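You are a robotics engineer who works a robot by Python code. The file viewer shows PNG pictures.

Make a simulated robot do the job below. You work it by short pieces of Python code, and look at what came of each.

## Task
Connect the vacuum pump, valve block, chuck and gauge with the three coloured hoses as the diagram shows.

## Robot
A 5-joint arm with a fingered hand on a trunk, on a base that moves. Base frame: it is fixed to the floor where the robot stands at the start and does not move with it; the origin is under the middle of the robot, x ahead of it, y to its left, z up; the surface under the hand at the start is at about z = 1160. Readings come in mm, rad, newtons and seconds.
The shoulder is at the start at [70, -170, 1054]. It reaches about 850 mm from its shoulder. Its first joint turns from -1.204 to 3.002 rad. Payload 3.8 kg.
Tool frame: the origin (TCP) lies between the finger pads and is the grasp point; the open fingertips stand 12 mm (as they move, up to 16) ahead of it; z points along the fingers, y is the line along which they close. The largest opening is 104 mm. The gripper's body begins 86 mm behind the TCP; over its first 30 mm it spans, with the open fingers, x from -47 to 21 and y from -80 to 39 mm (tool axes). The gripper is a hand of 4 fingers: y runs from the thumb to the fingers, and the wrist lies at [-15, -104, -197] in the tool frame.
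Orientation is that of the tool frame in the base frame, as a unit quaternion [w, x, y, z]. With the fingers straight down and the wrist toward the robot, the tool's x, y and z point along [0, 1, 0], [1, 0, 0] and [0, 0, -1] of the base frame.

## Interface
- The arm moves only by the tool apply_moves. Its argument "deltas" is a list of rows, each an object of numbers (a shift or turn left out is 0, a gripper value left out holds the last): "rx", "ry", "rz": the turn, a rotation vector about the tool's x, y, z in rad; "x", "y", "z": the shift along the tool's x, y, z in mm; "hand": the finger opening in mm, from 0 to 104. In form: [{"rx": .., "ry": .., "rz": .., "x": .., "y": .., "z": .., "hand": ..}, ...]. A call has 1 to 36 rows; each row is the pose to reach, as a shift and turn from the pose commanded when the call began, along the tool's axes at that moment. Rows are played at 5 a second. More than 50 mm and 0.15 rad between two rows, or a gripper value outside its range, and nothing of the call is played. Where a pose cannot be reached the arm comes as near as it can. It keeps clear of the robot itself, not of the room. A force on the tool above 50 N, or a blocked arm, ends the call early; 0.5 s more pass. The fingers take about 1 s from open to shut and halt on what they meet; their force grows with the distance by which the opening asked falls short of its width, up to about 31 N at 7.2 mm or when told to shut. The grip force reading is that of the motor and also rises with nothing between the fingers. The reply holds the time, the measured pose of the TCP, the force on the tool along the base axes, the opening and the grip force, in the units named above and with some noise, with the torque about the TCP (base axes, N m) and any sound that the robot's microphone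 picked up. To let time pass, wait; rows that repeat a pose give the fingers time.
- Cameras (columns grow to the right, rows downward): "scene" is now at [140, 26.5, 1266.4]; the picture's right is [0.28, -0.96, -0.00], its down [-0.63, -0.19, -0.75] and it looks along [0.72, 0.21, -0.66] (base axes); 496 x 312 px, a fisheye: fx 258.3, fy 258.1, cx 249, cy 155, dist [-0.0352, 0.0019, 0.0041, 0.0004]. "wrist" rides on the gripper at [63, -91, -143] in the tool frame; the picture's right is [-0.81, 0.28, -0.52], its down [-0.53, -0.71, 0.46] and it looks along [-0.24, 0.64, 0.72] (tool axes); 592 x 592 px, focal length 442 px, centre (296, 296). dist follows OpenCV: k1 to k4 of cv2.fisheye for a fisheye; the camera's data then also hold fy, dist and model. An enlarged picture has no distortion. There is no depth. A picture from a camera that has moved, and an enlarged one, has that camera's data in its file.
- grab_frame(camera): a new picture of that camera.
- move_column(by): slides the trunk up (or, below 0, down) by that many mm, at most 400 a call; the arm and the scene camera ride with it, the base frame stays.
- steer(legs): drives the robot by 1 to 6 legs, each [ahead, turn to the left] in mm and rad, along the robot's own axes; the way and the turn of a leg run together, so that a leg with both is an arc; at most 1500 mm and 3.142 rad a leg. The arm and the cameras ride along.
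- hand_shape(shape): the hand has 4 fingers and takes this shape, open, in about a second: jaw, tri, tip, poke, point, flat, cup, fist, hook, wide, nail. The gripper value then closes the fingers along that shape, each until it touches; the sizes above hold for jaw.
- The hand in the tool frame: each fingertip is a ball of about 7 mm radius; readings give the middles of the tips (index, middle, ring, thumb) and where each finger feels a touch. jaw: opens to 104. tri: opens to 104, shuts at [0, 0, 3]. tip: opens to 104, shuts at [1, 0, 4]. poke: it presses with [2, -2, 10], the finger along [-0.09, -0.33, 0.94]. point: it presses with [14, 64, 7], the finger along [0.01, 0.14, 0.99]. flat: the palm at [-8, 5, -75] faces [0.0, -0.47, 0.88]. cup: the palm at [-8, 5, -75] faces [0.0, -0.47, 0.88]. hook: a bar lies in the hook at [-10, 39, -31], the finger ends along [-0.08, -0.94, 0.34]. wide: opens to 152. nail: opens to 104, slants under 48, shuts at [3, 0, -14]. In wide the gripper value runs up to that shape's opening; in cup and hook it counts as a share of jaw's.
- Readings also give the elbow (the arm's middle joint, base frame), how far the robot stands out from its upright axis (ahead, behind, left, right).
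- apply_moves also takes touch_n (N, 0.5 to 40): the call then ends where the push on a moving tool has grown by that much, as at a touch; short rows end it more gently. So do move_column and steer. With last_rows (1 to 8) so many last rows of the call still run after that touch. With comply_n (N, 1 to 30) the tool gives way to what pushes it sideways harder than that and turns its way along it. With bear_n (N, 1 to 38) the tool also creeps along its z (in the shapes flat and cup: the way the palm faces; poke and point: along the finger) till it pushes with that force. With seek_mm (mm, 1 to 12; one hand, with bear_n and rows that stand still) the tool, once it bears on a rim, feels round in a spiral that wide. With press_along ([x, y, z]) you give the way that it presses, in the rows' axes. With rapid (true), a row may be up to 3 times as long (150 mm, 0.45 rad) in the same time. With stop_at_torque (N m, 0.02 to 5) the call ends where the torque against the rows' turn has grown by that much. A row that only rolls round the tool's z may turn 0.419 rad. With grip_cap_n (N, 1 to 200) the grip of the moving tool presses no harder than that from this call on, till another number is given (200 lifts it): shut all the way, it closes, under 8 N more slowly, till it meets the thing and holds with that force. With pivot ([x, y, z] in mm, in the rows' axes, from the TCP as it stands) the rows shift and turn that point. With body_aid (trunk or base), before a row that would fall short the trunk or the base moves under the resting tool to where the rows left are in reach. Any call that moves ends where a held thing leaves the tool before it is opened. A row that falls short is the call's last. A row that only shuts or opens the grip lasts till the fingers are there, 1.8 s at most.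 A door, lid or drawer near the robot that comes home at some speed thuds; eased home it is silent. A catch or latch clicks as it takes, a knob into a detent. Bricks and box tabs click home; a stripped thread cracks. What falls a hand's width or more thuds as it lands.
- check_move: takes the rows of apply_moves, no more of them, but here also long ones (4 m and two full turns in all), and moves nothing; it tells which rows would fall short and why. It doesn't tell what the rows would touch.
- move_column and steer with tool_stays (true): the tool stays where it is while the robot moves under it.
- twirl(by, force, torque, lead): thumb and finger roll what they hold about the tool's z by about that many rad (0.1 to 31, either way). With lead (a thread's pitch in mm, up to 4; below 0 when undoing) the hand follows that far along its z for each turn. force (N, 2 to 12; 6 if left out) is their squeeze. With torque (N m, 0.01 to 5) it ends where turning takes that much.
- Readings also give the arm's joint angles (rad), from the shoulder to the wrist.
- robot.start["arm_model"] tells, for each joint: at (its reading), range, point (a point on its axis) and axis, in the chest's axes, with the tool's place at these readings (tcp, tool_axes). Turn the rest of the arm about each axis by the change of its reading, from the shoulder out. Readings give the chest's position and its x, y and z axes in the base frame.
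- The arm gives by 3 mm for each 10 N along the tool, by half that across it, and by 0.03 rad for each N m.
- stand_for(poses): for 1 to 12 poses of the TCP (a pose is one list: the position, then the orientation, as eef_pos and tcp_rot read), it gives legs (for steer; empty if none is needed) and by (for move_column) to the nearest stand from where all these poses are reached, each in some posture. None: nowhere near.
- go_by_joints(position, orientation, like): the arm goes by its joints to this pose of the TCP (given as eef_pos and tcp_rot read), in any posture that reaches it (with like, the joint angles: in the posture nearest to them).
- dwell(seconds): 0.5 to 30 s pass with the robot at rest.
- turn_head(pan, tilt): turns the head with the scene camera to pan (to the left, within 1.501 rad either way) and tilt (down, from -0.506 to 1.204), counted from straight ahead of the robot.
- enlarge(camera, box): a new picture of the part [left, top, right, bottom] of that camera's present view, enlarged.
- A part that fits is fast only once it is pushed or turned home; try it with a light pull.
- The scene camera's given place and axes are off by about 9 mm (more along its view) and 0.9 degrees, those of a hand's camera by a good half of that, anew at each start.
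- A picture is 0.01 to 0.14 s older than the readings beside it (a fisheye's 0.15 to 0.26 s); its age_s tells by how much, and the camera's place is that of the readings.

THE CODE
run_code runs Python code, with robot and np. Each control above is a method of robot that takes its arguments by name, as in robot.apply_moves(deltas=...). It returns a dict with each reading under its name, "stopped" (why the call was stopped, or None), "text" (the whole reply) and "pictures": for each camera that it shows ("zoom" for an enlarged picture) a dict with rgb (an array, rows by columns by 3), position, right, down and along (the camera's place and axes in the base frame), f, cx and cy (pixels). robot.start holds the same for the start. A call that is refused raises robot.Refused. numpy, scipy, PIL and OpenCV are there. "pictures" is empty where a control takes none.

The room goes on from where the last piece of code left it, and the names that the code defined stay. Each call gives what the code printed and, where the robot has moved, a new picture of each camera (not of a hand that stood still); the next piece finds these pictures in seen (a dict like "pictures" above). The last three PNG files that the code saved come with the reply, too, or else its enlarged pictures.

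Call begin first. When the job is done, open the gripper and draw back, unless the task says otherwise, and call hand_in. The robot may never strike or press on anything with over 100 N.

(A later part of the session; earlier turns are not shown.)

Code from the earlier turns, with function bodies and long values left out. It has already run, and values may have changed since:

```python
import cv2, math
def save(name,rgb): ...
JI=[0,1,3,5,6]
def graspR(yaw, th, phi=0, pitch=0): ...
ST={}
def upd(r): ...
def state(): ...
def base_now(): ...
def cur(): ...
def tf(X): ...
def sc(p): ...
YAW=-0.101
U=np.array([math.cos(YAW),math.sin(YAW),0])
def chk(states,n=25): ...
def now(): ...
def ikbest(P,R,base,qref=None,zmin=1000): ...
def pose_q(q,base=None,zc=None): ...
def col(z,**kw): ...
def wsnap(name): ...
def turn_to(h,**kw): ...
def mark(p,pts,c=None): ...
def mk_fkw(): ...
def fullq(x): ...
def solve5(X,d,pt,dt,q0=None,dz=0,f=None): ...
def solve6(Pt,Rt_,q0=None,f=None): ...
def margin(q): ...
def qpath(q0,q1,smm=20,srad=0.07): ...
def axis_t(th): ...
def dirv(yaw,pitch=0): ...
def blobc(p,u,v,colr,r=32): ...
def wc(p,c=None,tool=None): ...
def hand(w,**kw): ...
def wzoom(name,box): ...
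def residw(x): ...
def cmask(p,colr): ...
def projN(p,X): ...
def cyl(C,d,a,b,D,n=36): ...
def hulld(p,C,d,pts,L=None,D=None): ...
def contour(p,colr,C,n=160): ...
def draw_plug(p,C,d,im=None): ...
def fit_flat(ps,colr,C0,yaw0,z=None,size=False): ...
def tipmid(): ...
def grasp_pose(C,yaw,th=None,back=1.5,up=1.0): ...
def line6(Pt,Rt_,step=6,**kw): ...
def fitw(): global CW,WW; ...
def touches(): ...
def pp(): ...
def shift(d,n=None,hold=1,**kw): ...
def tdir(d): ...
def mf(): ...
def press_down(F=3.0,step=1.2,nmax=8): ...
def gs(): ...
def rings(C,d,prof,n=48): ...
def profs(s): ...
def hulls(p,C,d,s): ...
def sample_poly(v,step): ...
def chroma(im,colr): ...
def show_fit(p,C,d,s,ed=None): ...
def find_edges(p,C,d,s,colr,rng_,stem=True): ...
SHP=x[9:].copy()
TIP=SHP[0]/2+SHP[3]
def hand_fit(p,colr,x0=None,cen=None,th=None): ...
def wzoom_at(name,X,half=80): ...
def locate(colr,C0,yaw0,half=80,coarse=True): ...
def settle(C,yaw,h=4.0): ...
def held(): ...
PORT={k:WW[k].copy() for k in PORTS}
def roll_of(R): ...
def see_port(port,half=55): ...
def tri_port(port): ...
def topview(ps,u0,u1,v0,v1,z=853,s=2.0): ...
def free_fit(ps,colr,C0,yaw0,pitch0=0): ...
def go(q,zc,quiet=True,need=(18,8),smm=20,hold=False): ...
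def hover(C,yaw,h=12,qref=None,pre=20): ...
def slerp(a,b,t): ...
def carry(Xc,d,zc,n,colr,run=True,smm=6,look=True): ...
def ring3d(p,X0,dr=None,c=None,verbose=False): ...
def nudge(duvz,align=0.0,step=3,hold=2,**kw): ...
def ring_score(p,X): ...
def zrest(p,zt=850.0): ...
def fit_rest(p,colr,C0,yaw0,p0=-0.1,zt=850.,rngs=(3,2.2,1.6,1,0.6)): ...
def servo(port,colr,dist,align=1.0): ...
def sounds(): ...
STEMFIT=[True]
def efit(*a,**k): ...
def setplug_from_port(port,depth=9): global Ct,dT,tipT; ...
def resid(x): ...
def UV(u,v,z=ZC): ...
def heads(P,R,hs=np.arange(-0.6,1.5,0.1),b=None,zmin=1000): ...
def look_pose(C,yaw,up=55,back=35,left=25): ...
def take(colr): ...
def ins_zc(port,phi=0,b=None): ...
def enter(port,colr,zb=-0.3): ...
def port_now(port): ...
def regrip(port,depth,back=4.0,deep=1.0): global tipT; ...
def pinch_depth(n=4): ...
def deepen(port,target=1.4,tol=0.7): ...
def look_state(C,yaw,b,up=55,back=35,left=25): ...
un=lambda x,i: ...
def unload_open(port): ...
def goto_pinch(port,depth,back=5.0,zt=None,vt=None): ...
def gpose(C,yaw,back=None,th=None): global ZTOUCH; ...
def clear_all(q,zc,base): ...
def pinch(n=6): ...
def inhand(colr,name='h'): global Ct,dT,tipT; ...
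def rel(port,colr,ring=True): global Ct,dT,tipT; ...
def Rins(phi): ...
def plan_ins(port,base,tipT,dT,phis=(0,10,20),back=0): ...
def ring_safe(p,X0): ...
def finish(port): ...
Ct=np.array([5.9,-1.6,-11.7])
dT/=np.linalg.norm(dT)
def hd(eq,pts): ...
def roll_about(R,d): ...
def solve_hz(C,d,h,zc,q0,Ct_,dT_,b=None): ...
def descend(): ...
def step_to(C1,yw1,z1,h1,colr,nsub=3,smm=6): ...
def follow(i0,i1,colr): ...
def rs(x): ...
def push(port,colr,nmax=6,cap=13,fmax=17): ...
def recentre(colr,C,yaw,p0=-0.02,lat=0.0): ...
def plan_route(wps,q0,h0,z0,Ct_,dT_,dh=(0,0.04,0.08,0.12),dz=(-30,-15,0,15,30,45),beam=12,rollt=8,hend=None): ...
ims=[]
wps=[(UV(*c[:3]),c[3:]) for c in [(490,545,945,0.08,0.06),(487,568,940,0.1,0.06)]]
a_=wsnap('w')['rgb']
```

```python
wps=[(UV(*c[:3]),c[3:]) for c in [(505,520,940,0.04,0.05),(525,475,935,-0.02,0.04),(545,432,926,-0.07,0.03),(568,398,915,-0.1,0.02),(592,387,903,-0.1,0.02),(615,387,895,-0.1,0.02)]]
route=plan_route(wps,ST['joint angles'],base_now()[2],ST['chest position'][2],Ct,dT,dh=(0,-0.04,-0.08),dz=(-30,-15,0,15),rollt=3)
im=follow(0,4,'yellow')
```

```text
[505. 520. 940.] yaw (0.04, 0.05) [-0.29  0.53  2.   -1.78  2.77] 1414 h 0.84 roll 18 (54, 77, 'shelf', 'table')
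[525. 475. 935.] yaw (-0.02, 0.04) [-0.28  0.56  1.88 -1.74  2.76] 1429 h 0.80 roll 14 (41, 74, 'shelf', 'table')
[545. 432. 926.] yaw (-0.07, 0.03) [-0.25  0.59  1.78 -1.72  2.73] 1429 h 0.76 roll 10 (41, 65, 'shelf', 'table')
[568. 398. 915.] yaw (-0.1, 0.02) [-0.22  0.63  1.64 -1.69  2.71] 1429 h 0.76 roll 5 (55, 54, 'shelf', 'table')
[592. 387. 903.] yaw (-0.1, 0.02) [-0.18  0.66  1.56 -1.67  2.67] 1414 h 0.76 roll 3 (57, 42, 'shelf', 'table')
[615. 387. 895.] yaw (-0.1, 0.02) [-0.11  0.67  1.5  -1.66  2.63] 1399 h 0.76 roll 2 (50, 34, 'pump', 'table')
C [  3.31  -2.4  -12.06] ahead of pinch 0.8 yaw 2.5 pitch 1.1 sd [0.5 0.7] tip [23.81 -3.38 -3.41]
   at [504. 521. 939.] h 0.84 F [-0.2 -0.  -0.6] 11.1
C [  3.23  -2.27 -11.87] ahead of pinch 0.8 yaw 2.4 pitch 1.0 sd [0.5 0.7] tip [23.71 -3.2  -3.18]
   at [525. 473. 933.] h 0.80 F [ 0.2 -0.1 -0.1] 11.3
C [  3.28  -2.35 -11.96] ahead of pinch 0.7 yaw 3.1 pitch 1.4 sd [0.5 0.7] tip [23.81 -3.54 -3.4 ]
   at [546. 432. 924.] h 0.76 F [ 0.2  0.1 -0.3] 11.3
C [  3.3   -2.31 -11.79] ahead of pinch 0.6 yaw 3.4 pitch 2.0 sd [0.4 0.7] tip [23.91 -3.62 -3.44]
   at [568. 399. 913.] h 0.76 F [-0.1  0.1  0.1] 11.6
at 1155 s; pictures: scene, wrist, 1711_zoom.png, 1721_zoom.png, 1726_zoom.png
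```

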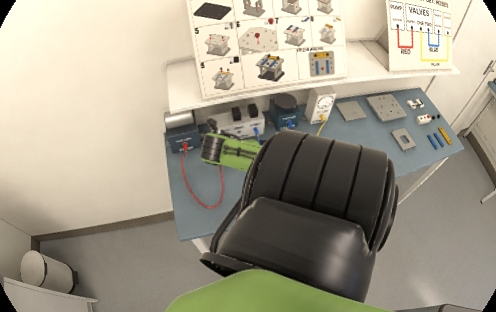

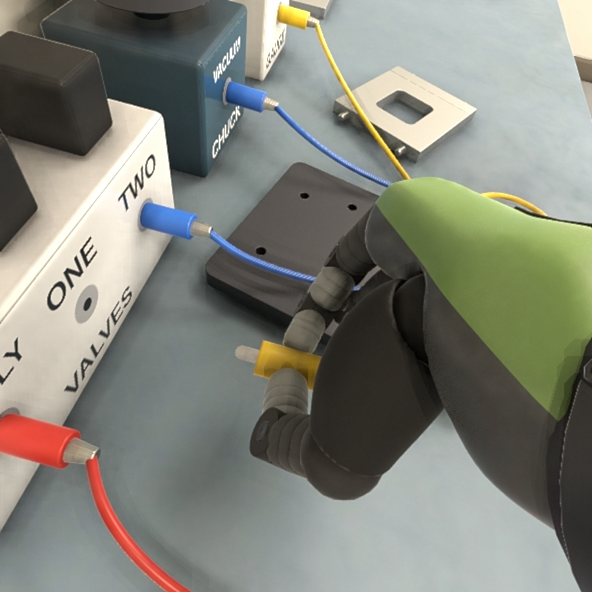

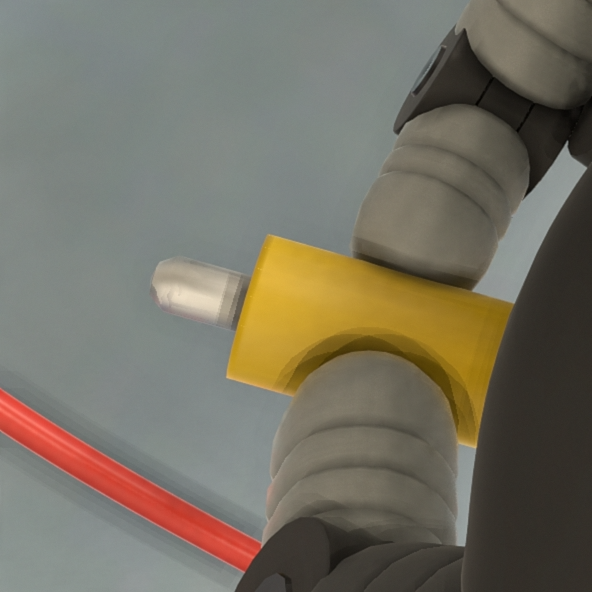

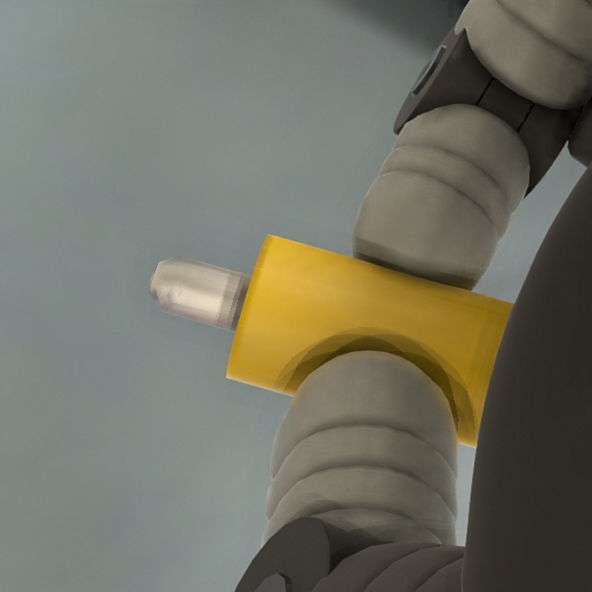

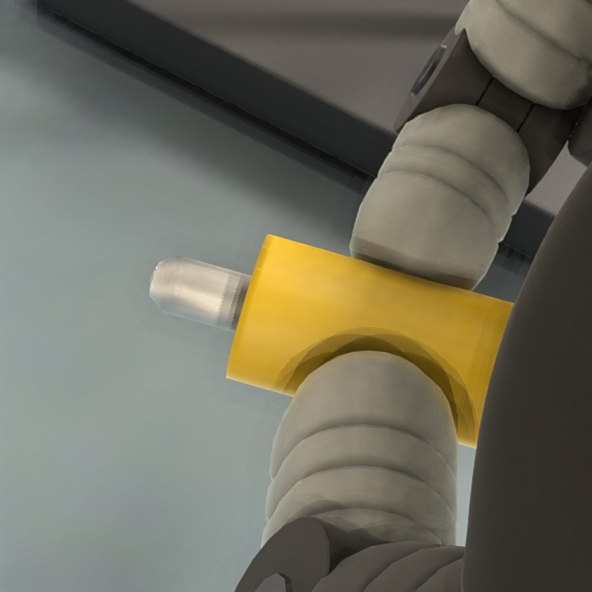

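```python
im=follow(4,6,'yellow')
RB=[145,270,325,450]
e,X,im,ok=rel('one','yellow');save('t.png',im)
qq,e_,rl,bb=solve_hz(PORT['one']-(TIP-9)*U,U,base_now()[2],ST['chest position'][2],ST['joint angles'],Ct,dT);print(qq[JI].round(2),rl,clear_all(qq,ST['chest position'][2],bb))
```

```text
C [  3.41  -2.37 -11.95] ahead of pinch 0.9 yaw 3.7 pitch 2.4 sd [0.4 0.6] tip [24.07 -3.81 -3.77]
   at [592. 385. 903.] h 0.76 F [-0.2 -0.2 -0.3] 10.6
C [  3.4   -2.4  -11.93] ahead of pinch 0.7 yaw 3.5 pitch 2.3 sd [0.4 0.6] tip [24.05 -3.76 -3.7 ]
   at [616. 389. 894.] h 0.76 F [ 0.1  0.  -0.3] 11.3
C [  3.44  -2.42 -12.03] ahead of pinch 1.0 yaw 3.5 pitch 2.2 sd [0.4 0.6] tip [24.08 -3.78 -3.78]
   port [663.1 388.6 895. ] tip-port [-24.4  -0.   -0.7] dir yaw -0.0 pitch 0.6 F [-0.3  0.1 -0.1] roll 1
[ 0.02  0.67  1.32 -1.64  2.51] 0.673613097821338 (28, 4, 'valve', 'valve')
at 1167 s; pictures: scene, wrist, t.png
```

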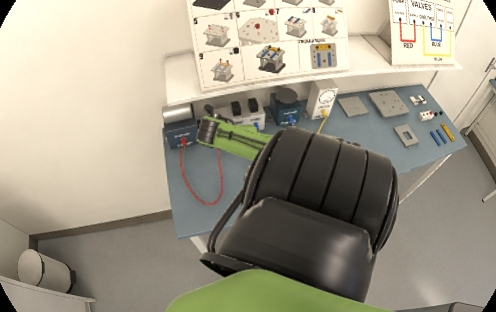

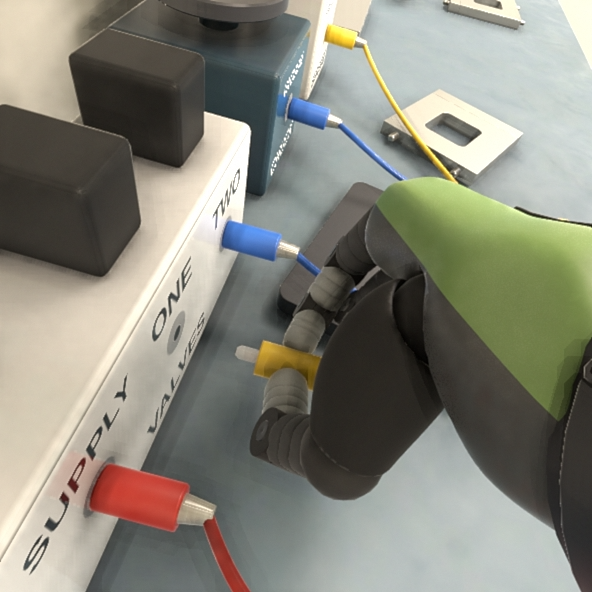

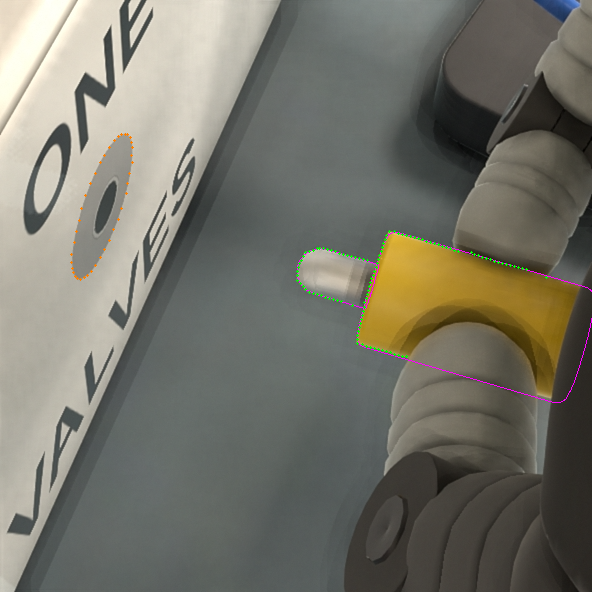

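```python
PORT['one']=X
im=servo('one','yellow',11,align=0.0)
RB=[165,275,325,435]
im=servo('one','yellow',4.5,align=0.0)
e,X,im,ok=rel('one','yellow');save('t.png',im)
```

```text
C [  3.43  -2.37 -11.96] ahead of pinch 1.0 yaw 3.5 pitch 2.2 sd [0.4 0.6] tip [24.07 -3.74 -3.72]
   port [663.1 388.5 894.9] tip-port [-24.4   0.   -0.7] dir yaw -0.0 pitch 0.7 F [ 0.   0.  -0.1] roll 1
w 6.7 F 10.8 [3.5, 9.2, -14.2] [2.7, -13.6, -14.6] ['touch: [[2.9, 5.2, -13.0], -, -, [2.9, -8.2, -13.8]]'] None
C [  3.38  -2.22 -11.73] ahead of pinch 1.1 yaw 3.8 pitch 2.5 sd [0.4 0.6] tip [24.07 -3.71 -3.61]
   port [662.4 388.1 896. ] tip-port [-11.7   0.2   0. ] dir yaw 0.3 pitch 1.1 F [-0.  -0.1 -0.5] roll 1
w 6.7 F 11.0 [3.5, 9.2, -14.2] [2.7, -13.6, -14.6] ['touch: [[2.4, 5.4, -12.2], -, -, [2.5, -8.0, -12.3]]'] None
C [  3.49  -2.38 -11.92] ahead of pinch 0.9 yaw 4.1 pitch 3.2 sd [0.4 0.6] tip [24.26 -3.98 -4.04]
   port [662.7 387.1 895.3] tip-port [-4.   0.5  1.1] dir yaw 0.6 pitch 1.6 F [-0.   0.2  0.2] roll 1
at 1174 s; pictures: scene, wrist, t.png
```

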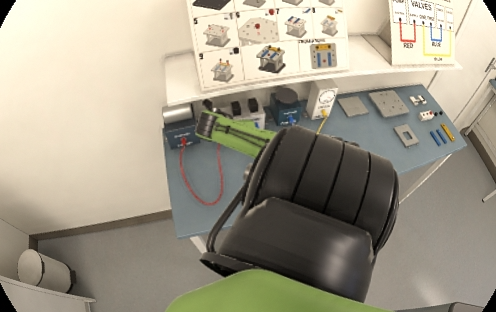

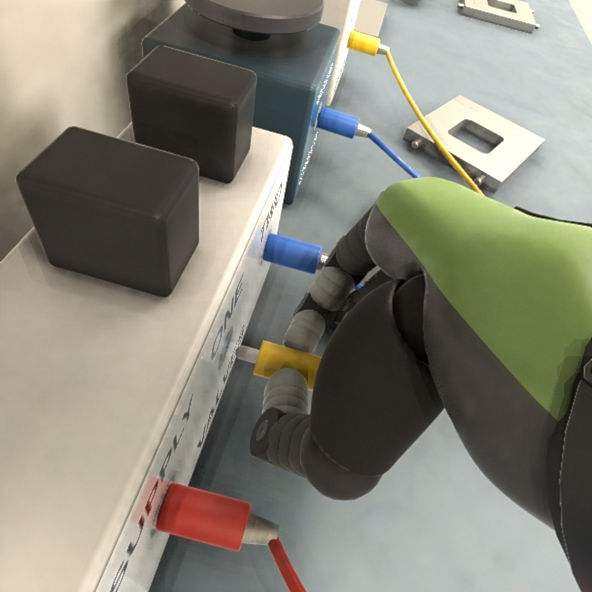

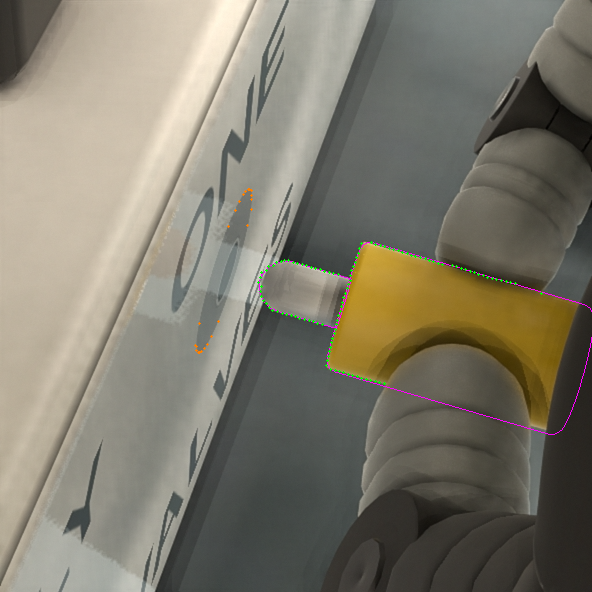

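```python
PORT['one']=X
nudge([-1.8-e[0],-e[1],-e[2]*0.8],0,step=1.0);held()
e,X,im,ok=rel('one','yellow');ims=[im]
if ok and np.hypot(e[1],e[2])<1.8:
    PORT['one']=X
    nudge([1.2-e[0],-e[1]*0.7,-e[2]*0.7],0,step=1.0);held();print('F',tf(mf()))
    ims.append(wzoom('r4',[200,305,300,405])['rgb'])
save('t.png',np.hstack(ims))
```

```text
w 6.7 F 10.6 [3.5, 9.2, -14.2] [2.7, -13.6, -14.6] ['touch: [[3.1, 4.9, -13.2], -, -, [2.5, -7.9, -13.7]]'] None
C [  3.42  -2.45 -12.03] ahead of pinch 1.1 yaw 3.4 pitch 2.2 sd [0.4 0.6] tip [24.07 -3.77 -3.77]
RING BAD 51 [661.339 387.764 894.776]
   port [662.7 387.1 895.3] tip-port [-4.1  0.6 -1.1] dir yaw -0.1 pitch 0.6 F [-0.1  0.2 -0.4] roll 1
at 1176 s; pictures: scene, wrist, t.png
```

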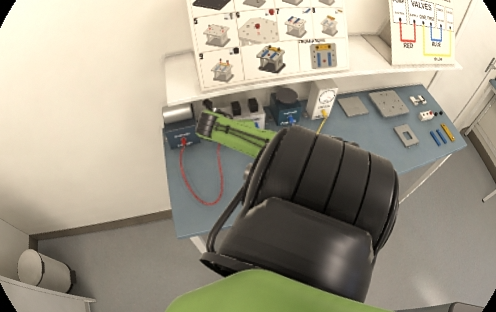

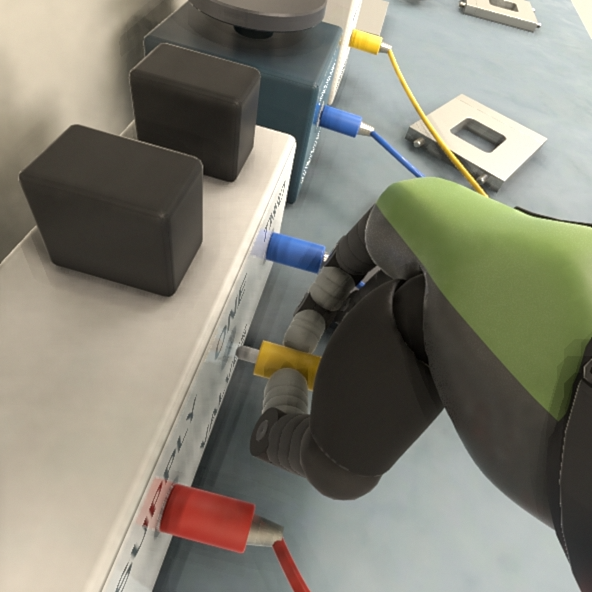

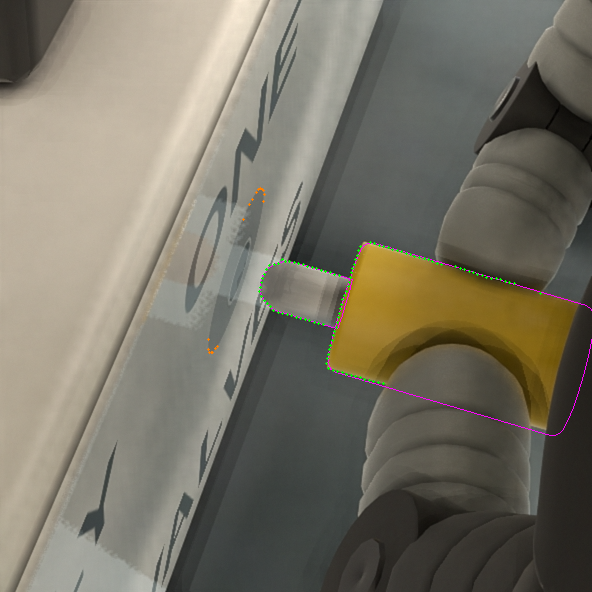

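```python
PORT['one']=UV(661.8,387.6,894.9)
nudge([3.6,0.0,0.3],0,step=0.9);held();print('F',tf(mf()));ims=[wzoom('r4',[200,305,300,405])['rgb']]
STEMFIT[0]=False
for i in range(2):
    if tf(mf())[0]<-2.0: break
    nudge([1.4,0,0],0,step=0.7);print('F',tf(mf()));held();ims.append(wzoom('r4',[200,305,300,405])['rgb'])
save('t.png',np.hstack(ims))
```

```text
w 7.3 F 5.4 [4.1, 9.9, -14.3] [2.7, -13.6, -14.6] ['touch: [[3.1, 5.8, -12.8], -, -, [3.0, -8.8, -13.3]]'] None
F [-1.098  1.014  0.06 ]
F [-2.244  0.717  0.23 ]
w 7.4 F 11.3 [4.3, 9.3, -13.7] [2.7, -13.6, -14.6] ['touch: [[2.1, 5.0, -12.3], -, -, [4.2, -9.0, -12.3]]'] None
at 1178 s; pictures: scene, wrist, t.png
```

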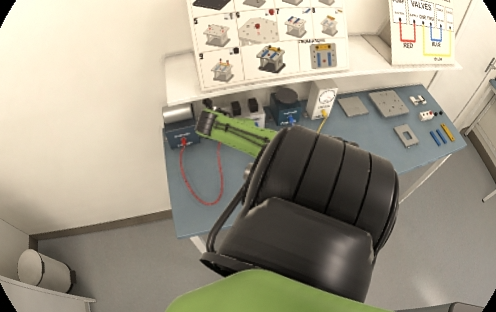

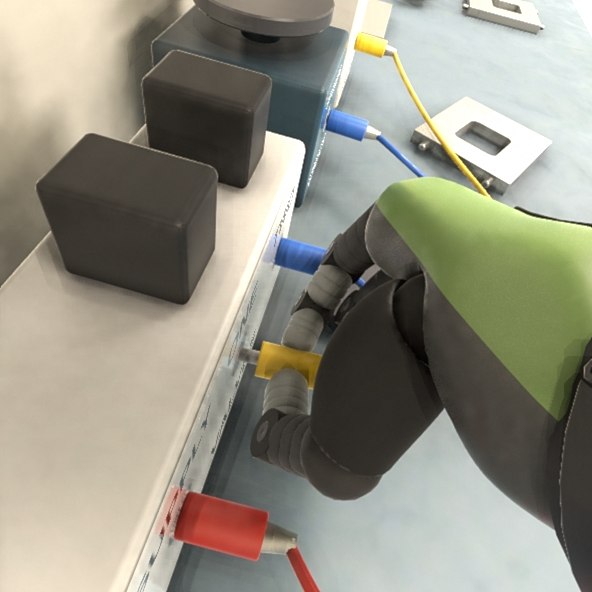

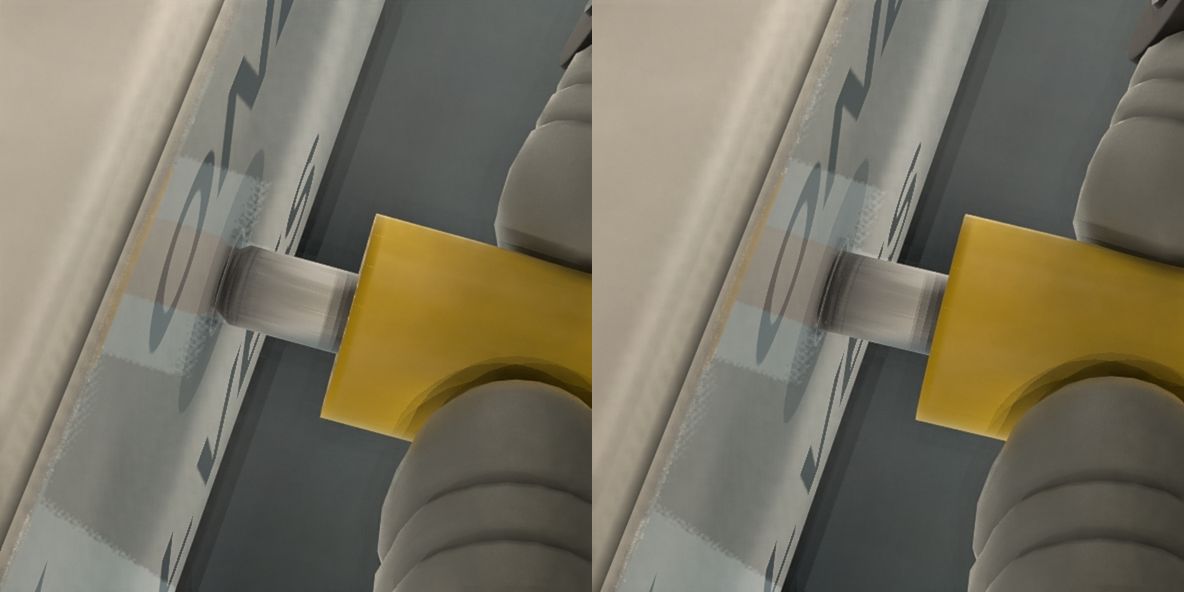

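```python
sn,ims=push('one','yellow',nmax=2,cap=14,fmax=17)
if not sn:
    sn,ims2=push('one','yellow',nmax=3,cap=18,fmax=17);ims+=ims2
print(sn)
save('t.png',np.hstack([cv2.resize(i,(400,400)) for i in ims[-4:]]))
```

```text
F [-4.3  2.4 -0.1] [] [643.8 384.4 882.1] w 7.4 F 11.1 [4.3, 9.3, -13.7] [2.2, -14.5, -14.8] ['touch: [[2.5, 5.2, -11.6], -, -, [3.2, -9.2, -12.0]]'] None
w 6.6 F 14.3 [3.8, 8.7, -12.9] [2.2, -14.5, -14.8] ['touch: [[2.8, 5.3, -11.6], -, -, [5.0, -9.4, -11.7]]'] None
F [-5.6 -1.1 -0.8] [] [645.3 382.8 881. ] w 6.6 F 13.5 [5.6, 8.9, -13.6] [1.9, -13.1, -15.2] ['touch: [[6.4, 4.9, -11.2], -, -, [4.2, -8.6, -12.0]]'] None
w 6.5 F 18.1 [5.6, 8.9, -13.6] [1.9, -13.1, -15.2] ['touch: [[6.6, 4.7, -11.2], -, -, [4.4, -9.0, -11.2]]'] None
F [-7.5 -0.7 -0.8] [] [646.1 383.6 880.5] w 6.5 F 18.3 [5.6, 8.9, -13.6] [1.9, -13.1, -15.2] ['touch: [[6.7, 5.2, -11.3], -, -, [4.1, -9.5, -10.8]]'] None
F [-9.   1.6 -2.5] [] [646.  383.2 882.1] w 6.5 F 18.0 [5.6, 8.9, -13.6] [3.1, -13.4, -14.6] ['touch: [[7.7, 4.6, -11.2], -, -, [5.8, -8.9, -10.7]]'] None
F [-12.5   1.5  -1.9] [] [646.9 384.3 881.4] w 6.6 F 18.8 [5.6, 8.9, -13.6] [2.6, -13.3, -14.6] ['touch: [[5.9, 5.2, -10.8], -, -, [5.2, -9.4, -11.4]]'] None
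False
at 1185 s; pictures: scene, wrist, t.png
```

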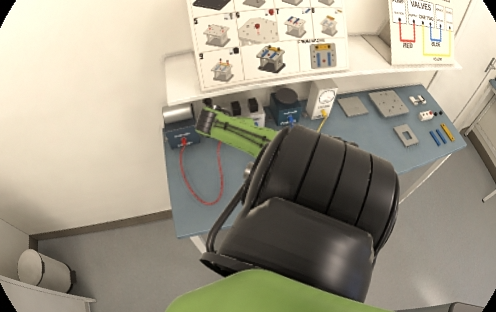

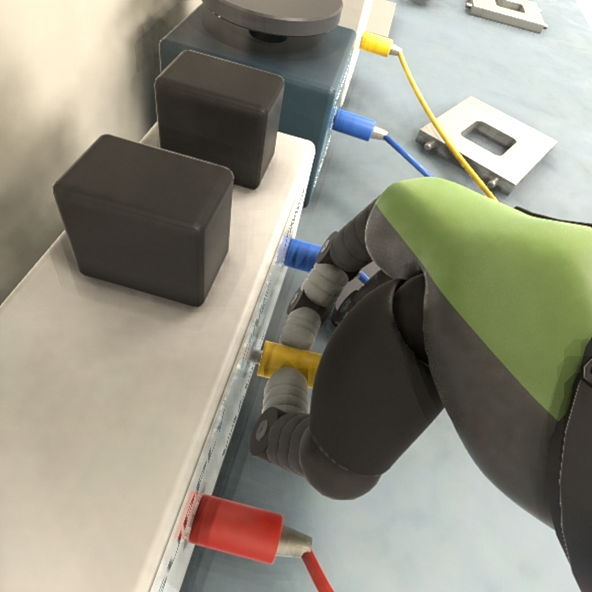

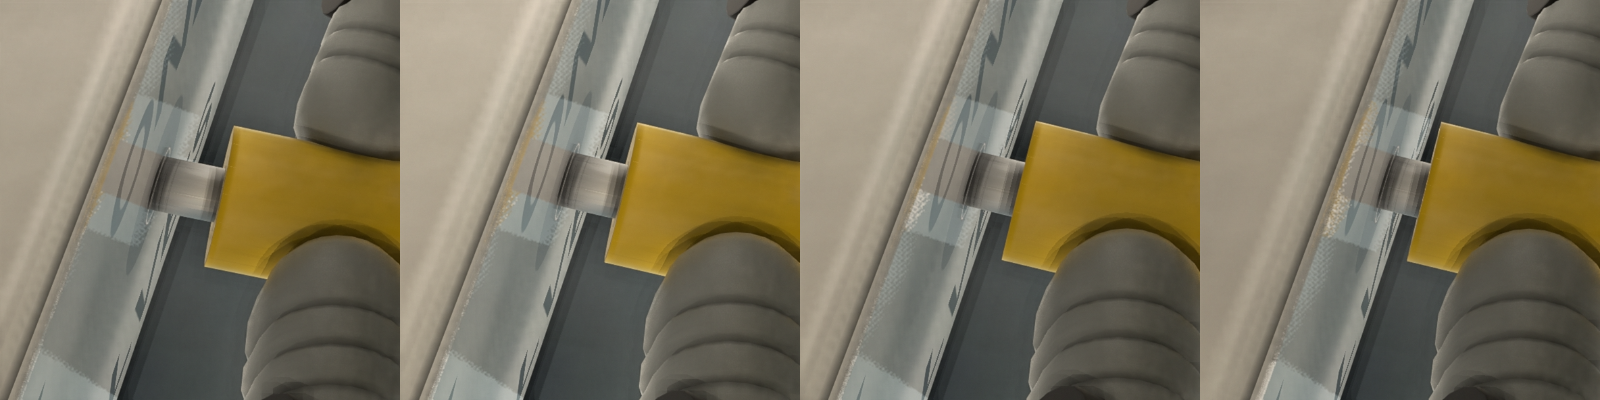

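```python
sn,ims=push('one','yellow',nmax=3,cap=18,fmax=18)
print(sn)
save('t.png',np.hstack([cv2.resize(i,(500,500)) for i in ims[-3:]]))
```

```text
F [-8.9  1.2 -2.2] ['heard: snap'] [650.6 383.6 882.5] w 6.6 F 17.9 [5.6, 8.9, -13.6] [2.6, -13.3, -14.6] ['touch: [[6.2, 5.8, -11.2], -, -, [5.9, -8.9, -10.7]]'] None
True
at 1186 s; pictures: scene, wrist, t.png
```

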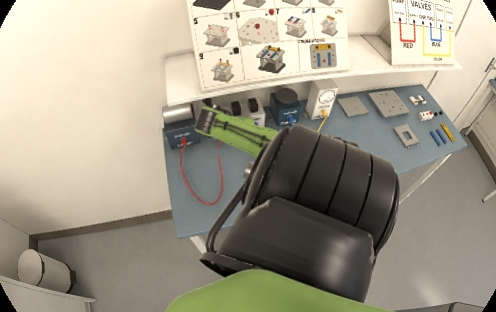

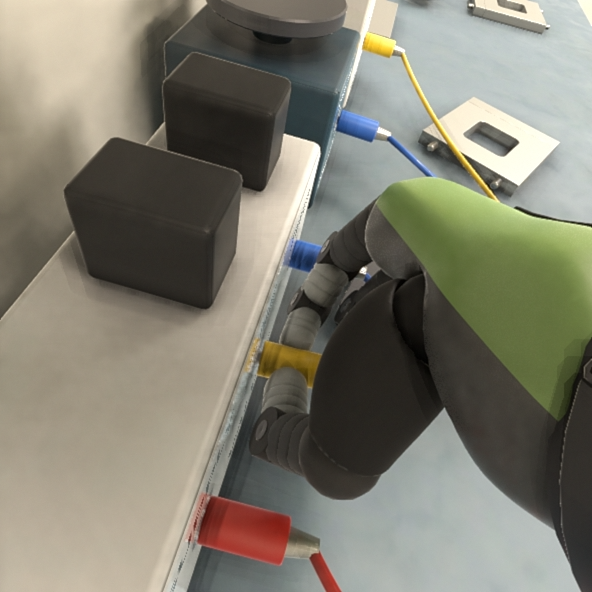

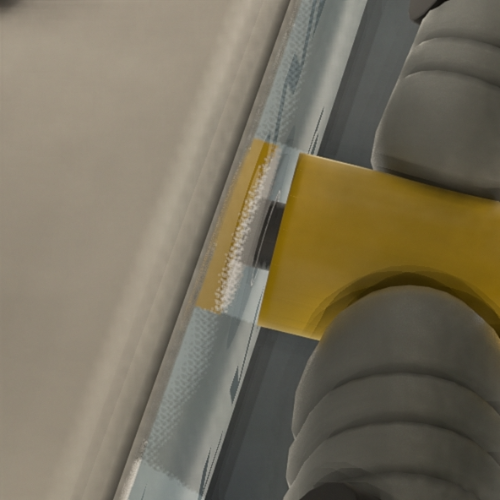

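```python
setplug_from_port('one',9);ims=[]
for i in range(3):
    nudge([1.3,0.5,-0.3],0,step=0.7);F=tf(mf());print('seat F',F.round(1),sounds(),tf(cur()[0]).round(1),touches())
    if F[0]<-12: break
ims.append(wzoom('a',[225,320,305,400])['rgb'])
for i in range(9):
    nudge([-1.6,0,0],0,step=0.8);F=tf(mf());print('pull F',F.round(1),sounds(),tf(cur()[0]).round(1))
    if F[0]>2.0: break
ims.append(wzoom('a',[225,320,305,400])['rgb'])
upd(robot.apply_moves(deltas=[{'hand':w} for w in (12,18,21,21)],grip_cap_n=8));state();gs();print(tf(mf()),tf(cur()[0]))
ims.append(wzoom('a',[205,300,325,420])['rgb'])
save('t.png',np.hstack(ims))
```

```text
seat F [-10.9   0.8  -2.6] [] [651.  384.4 882.6] ['touch: [[7.3, 4.6, -10.9], -, -, [5.9, -8.8, -11.9]]']
seat F [-12.8   0.4  -2.8] [] [651.  384.5 882.6] ['touch: [[7.1, 4.2, -11.6], -, -, [6.0, -9.0, -11.8]]']
pull F [-10.5  -0.2  -2.6] [] [651.  384.8 882.6]
pull F [-6.3  0.3 -2.1] [] [650.9 384.5 882.5]
pull F [-4.3 -0.1 -2.4] [] [650.7 384.8 882.7]
pull F [-2.7 -0.1 -0.7] [] [651.2 386.6 882.8]
pull F [-0.4  0.5 -1.2] [] [650.7 387.1 882.8]
pull F [ 3.5 -0.6 -0.4] [] [649.3 386.4 883.1]
w 21.1 F 0.0 [2.0, 18.2, -13.8] [2.7, -17.3, -14.6] [] None
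[-0.055  0.346  0.3  ] [648.429 386.55  881.9  ]
at 1197 s; pictures: scene, wrist, t.png
```

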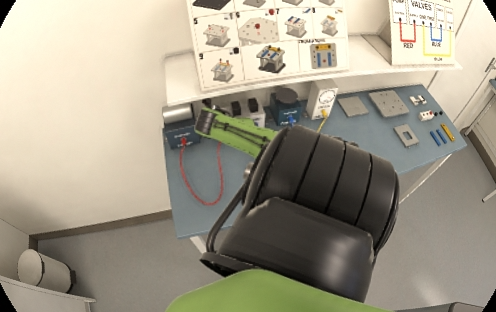

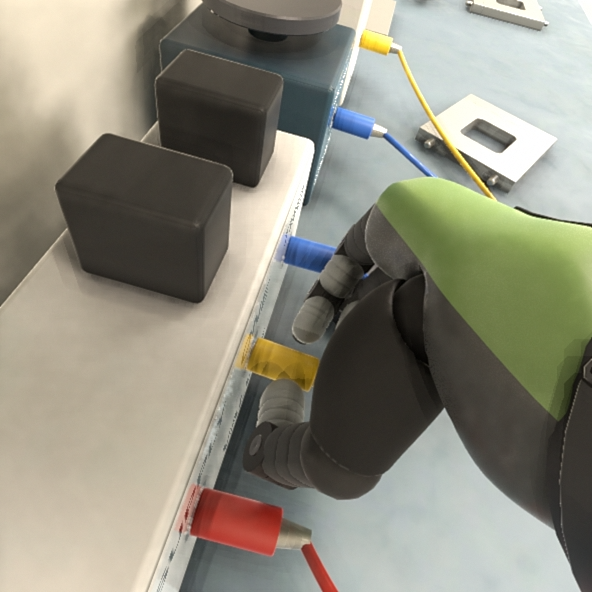

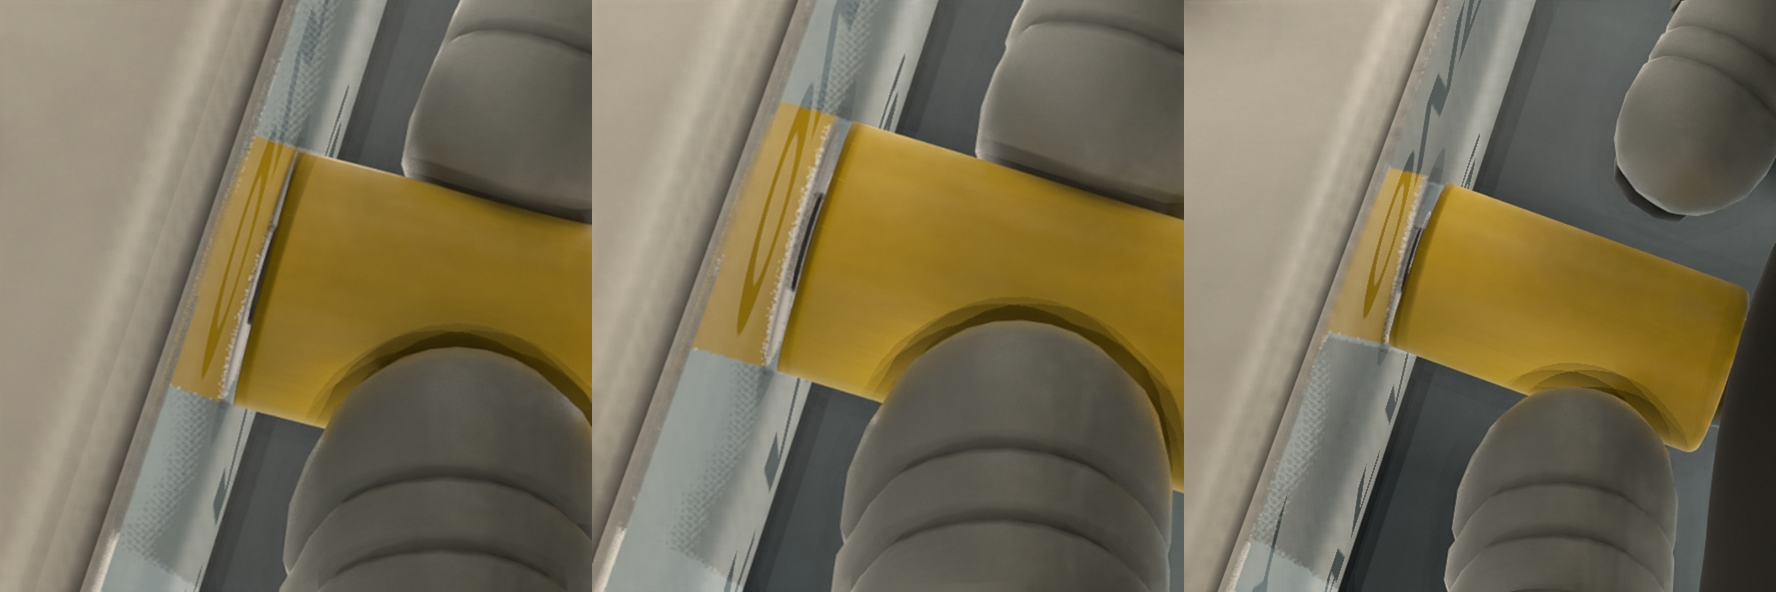

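```python
nudge([0,-0.7,0],0,step=1.0)
upd(robot.apply_moves(deltas=[{'hand':0}]*3,grip_cap_n=8));state();gs();print(tf(mf()))
upd(robot.apply_moves(deltas=[{'hand':0}]*2,grip_cap_n=15));gs();print(tf(mf()))
for i in range(7):
    F=tf(mf());nudge([1.5,0,float(np.clip(F[2]*0.15,-.5,.5))],0,step=0.8);F=tf(mf());print('seat F',F.round(1),sounds(),tf(cur()[0]).round(1),touches())
    if F[0]<-10: break
ims=[wzoom('a',[225,320,305,400])['rgb']]
for i in range(5):
    nudge([-1.5,0,0],0,step=0.8);F=tf(mf());print(F.round(1))
    if F[0]>-4.5: break
upd(robot.apply_moves(deltas=[{'hand':w} for w in (12,18,23,23)],grip_cap_n=8));state();gs();print(tf(mf()),tf(cur()[0]))
ims.append(wzoom('a',[225,320,305,400])['rgb'])
save('t.png',np.hstack(ims))
```

```text
w 8.4 F 8.3 [4.2, 10.1, -13.8] [3.6, -13.7, -15.0] ['touch: [[3.1, 5.1, -13.1], -, -, [2.1, -8.2, -14.8]]'] None
[-0.07   0.395  0.58 ]
w 6.6 F 15.3 [2.1, 9.5, -13.1] [3.6, -13.7, -15.0] ['touch: [[1.4, 5.2, -12.4], -, -, [3.2, -8.6, -12.7]]'] None
[0.216 0.253 0.8  ]
seat F [-3.7  1.1  0.6] [] [647.8 387.3 882.6] ['touch: [[1.7, 4.9, -10.3], -, -, [2.7, -7.7, -11.8]]']
seat F [-6.4  1.1  0.4] [] [648.3 387.1 882.8] ['touch: [[1.4, 5.0, -11.1], -, -, [2.4, -7.8, -11.1]]']
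seat F [-7.8  1.2  0.5] [] [649.1 385.2 883.6] ['touch: [[2.4, 4.9, -11.3], -, -, [3.1, -6.4, -10.9]]']
seat F [-8.8  0.9  0.7] [] [649.5 385.5 883.5] ['touch: [[1.7, 4.9, -11.0], -, -, [3.4, -7.6, -11.7]]']
seat F [-10.6   1.6   0.3] [] [649.8 385.6 883.2] ['touch: [[2.0, 4.0, -12.0], -, -, [3.9, -7.5, -12.4]]']
[-10.    0.9   1.9]
[-7.5  1.3  0.6]
[-3.4  0.6 -0.1]
w 23.4 F 0.0 [3.1, 18.3, -13.5] [2.6, -20.7, -14.6] [] None
[ 0.389  0.029 -0.25 ] [651.355 386.444 882.9  ]
at 1210 s; pictures: scene, wrist, t.png
```

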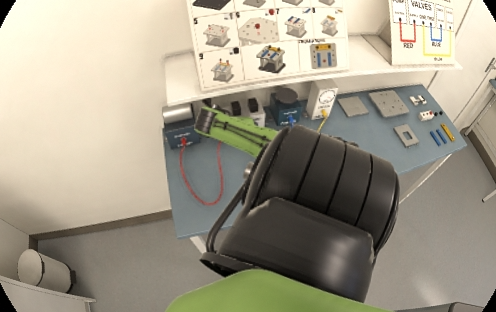

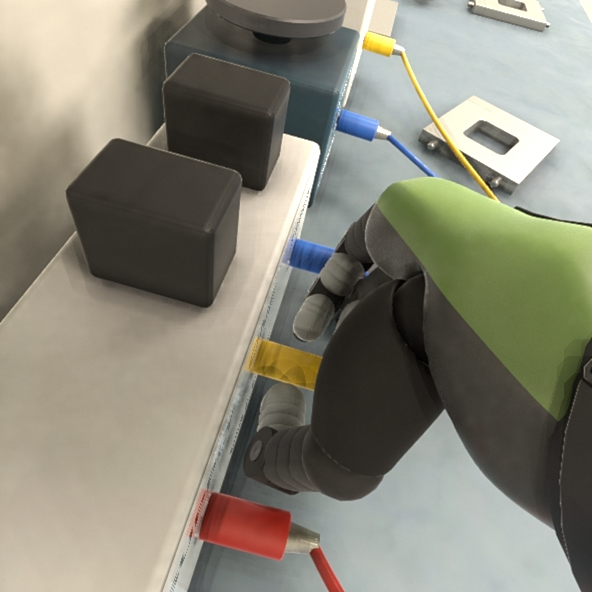

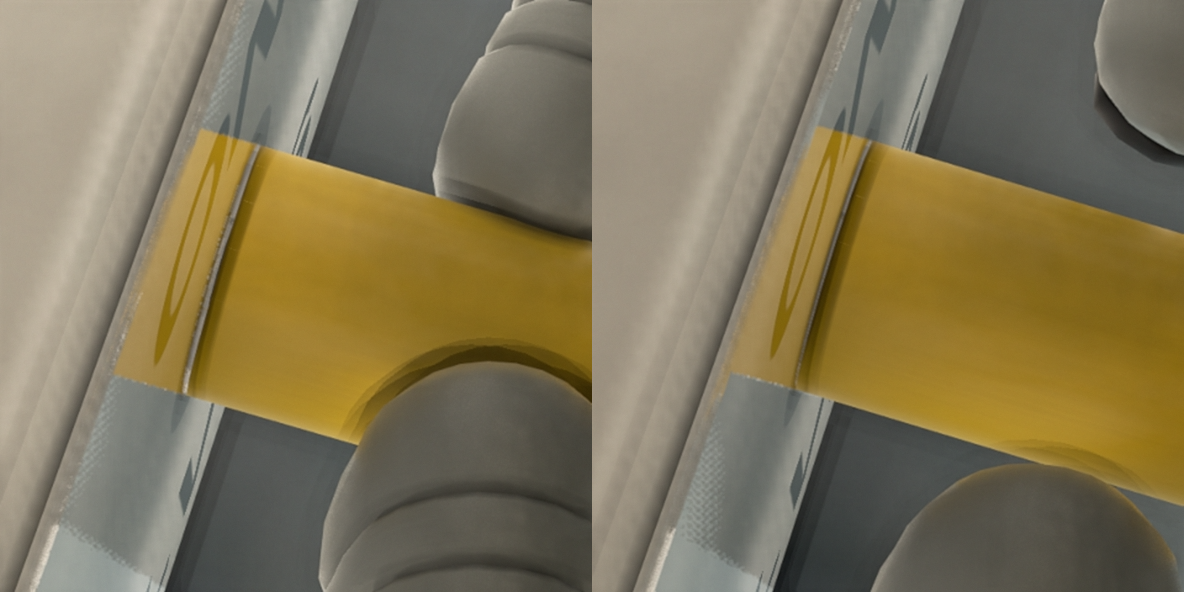

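```python
nudge([-5,0,8],0,step=2,touch_n=4);print(tf(mf()),touches(),ST['stopped'])
nudge([-5,0,8],0,step=2,touch_n=4);print(tf(mf()),touches(),ST['stopped'])
upd(robot.move_column(by=18,touch_n=4));print(ST['stopped'],touches())
nudge([-14,0,0],0,step=4);state();print(tf(cur()[0]))
ims=[cv2.resize(wzoom_at('f',PORT[k]-10*U,h_)['rgb'],(380,380)) for k,h_ in (('supply',55),('one',48),('two',42),('chuck',32),('gauge',26))]
save('t.png',np.hstack(ims))
```

```text
[ 0.023 -0.329  0.12 ] [] None
[0.137 0.135 0.4  ] [] None
None []
[626.878 385.974 916.7  ]
at 1217 s; pictures: scene, wrist, t.png
```

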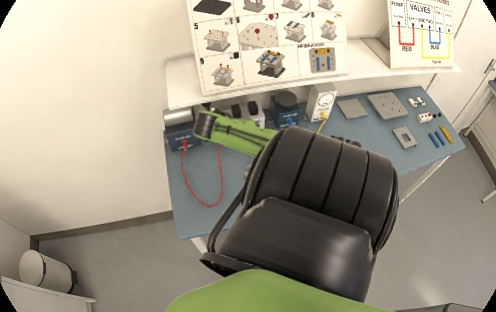

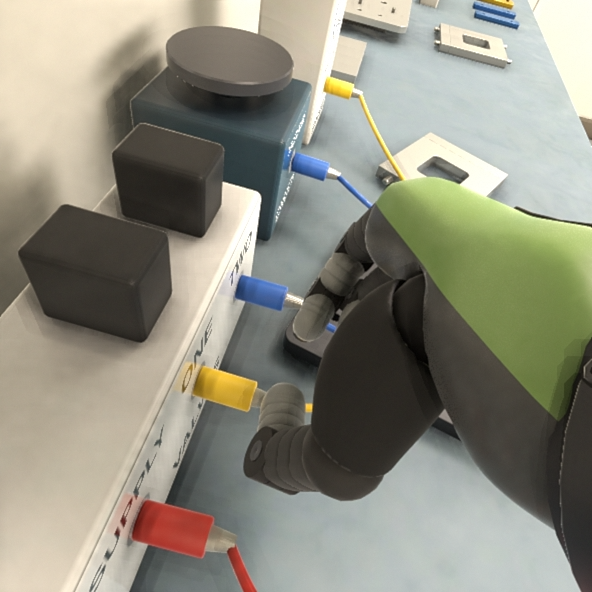

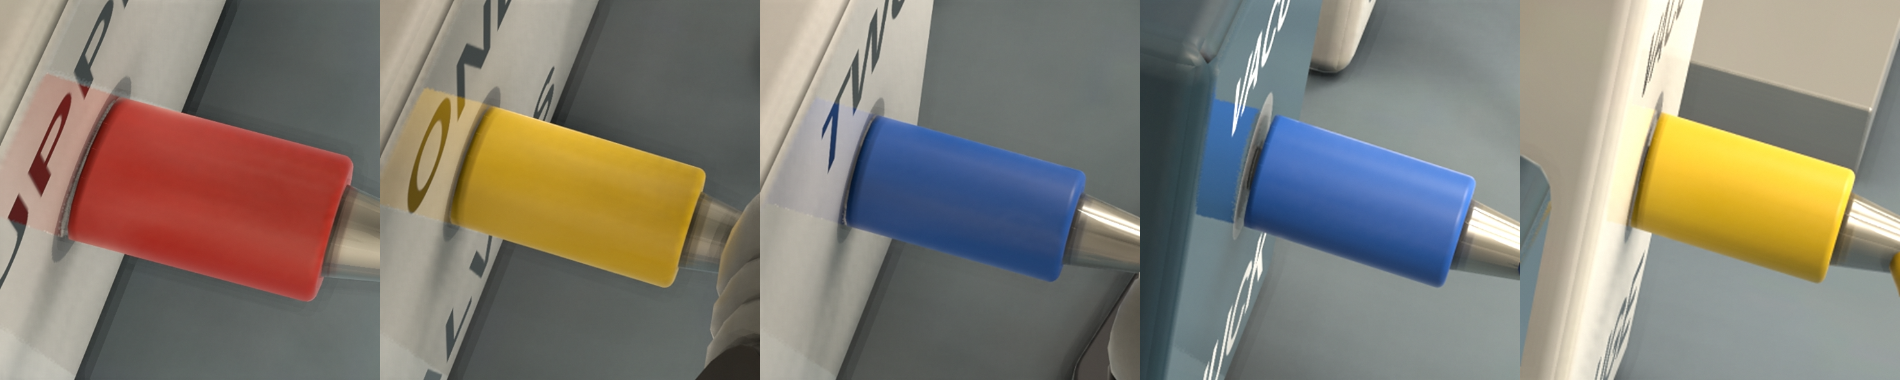

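```python
ims=[wzoom_at('f',PORT[k]-3*U,h_)['rgb'] for k,h_ in (('chuck',24),('gauge',20))]
save('t.png',np.hstack(ims))
Ct=np.array([4.4,-1.6,-12.]);dT=graspR(0,math.radians(25)).T@np.array([1,0,0.]);tipT=Ct+TIP*dT
HTH=math.radians(25)
for phi in (0,8):
    R=graspR(YAW,HTH,math.radians(phi));print(phi);heads(PORT['chuck']+9*U-R@tipT,R,hs=np.arange(0.1,0.9,0.1))
```

```text
0
  h 0.30 [ 0.32  0.77  1.71 -1.87  1.93] 1181 0.14 (22, 3, 'chuck', 'chuck')
  h 0.40 [ 0.08  0.76  1.49 -1.54  2.17] 1313 0.47 (22, 3, 'chuck', 'chuck')
  h 0.50 [-0.02  0.76  1.28 -1.33  2.31] 1387 0.68 (22, 3, 'chuck', 'chuck')
  h 0.60 [-0.07  0.75  1.06 -1.14  2.42] 1441 0.58 (22, 3, 'chuck', 'chuck')
8
  h 0.20 [ 0.42  0.62  1.63 -1.8   1.86] 1202 0.21 (22, 3, 'chuck', 'chuck')
  h 0.30 [ 0.2   0.63  1.37 -1.41  2.07] 1344 0.59 (22, 3, 'chuck', 'chuck')
  h 0.40 [ 0.13  0.64  1.13 -1.17  2.19] 1421 0.81 (22, 3, 'chuck', 'chuck')
  h 0.50 [ 0.11  0.65  0.87 -0.96  2.28] 1476 0.72 (22, 3, 'chuck', 'chuck')
at 1217 s; pictures: t.png
```

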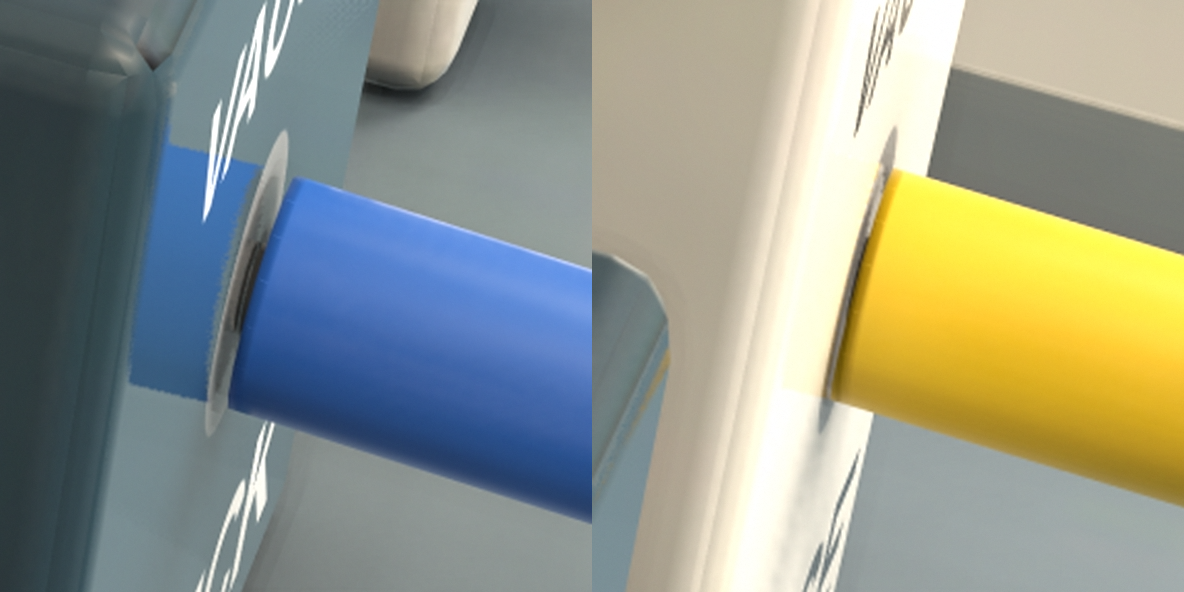

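```python
nudge([-70,0,12],0,step=7);state();print(tf(cur()[0]))
s0=now();bb=np.array([s0[2][0],s0[2][1],0.5]);w=chk([s0,(s0[0],s0[1],bb)]);print(w);assert w[0][0]>20
turn_to(0.5);print(base_now())
Rc=graspR(YAW,HTH,0);Pc=UV(615,197,917)
s=ikbest(Pc,Rc,base_now());q,dz,e=solve6(Pc,Rc,s[0]);go(q,ST['chest position'][2]+dz,smm=12);state();print(tf(cur()[0]),roll_of(cur()[1]))
hand(26)
STEMFIT[0]=False
v=wzoom_at('v',PORT['chuck']-13*U,70);pc=wc(v)
un=lambda x,i:(UV(x[0],x[1],895.),U,SHP)
x,ed,s_=efit([pc],'blue',[648.5,197],un,lambda x:np.zeros(0),[1,1],rngs=(3,2.2,1.6,1,.6));print(x);save('t.png',show_fit(pc,*un(x,0),ed[0]))
```

```text
[556.817 386.01  929.6  ]
[(37, 'shelf', 0, np.float64(0.0)), (82, 'table', 0, np.float64(0.0))]
(39.6, 492.7, 0.5028344485674564)
[615.181 194.921 916.8  ] -0.010539937549372307
[649.122 196.316]
at 1226 s; pictures: scene, wrist, t.png
```

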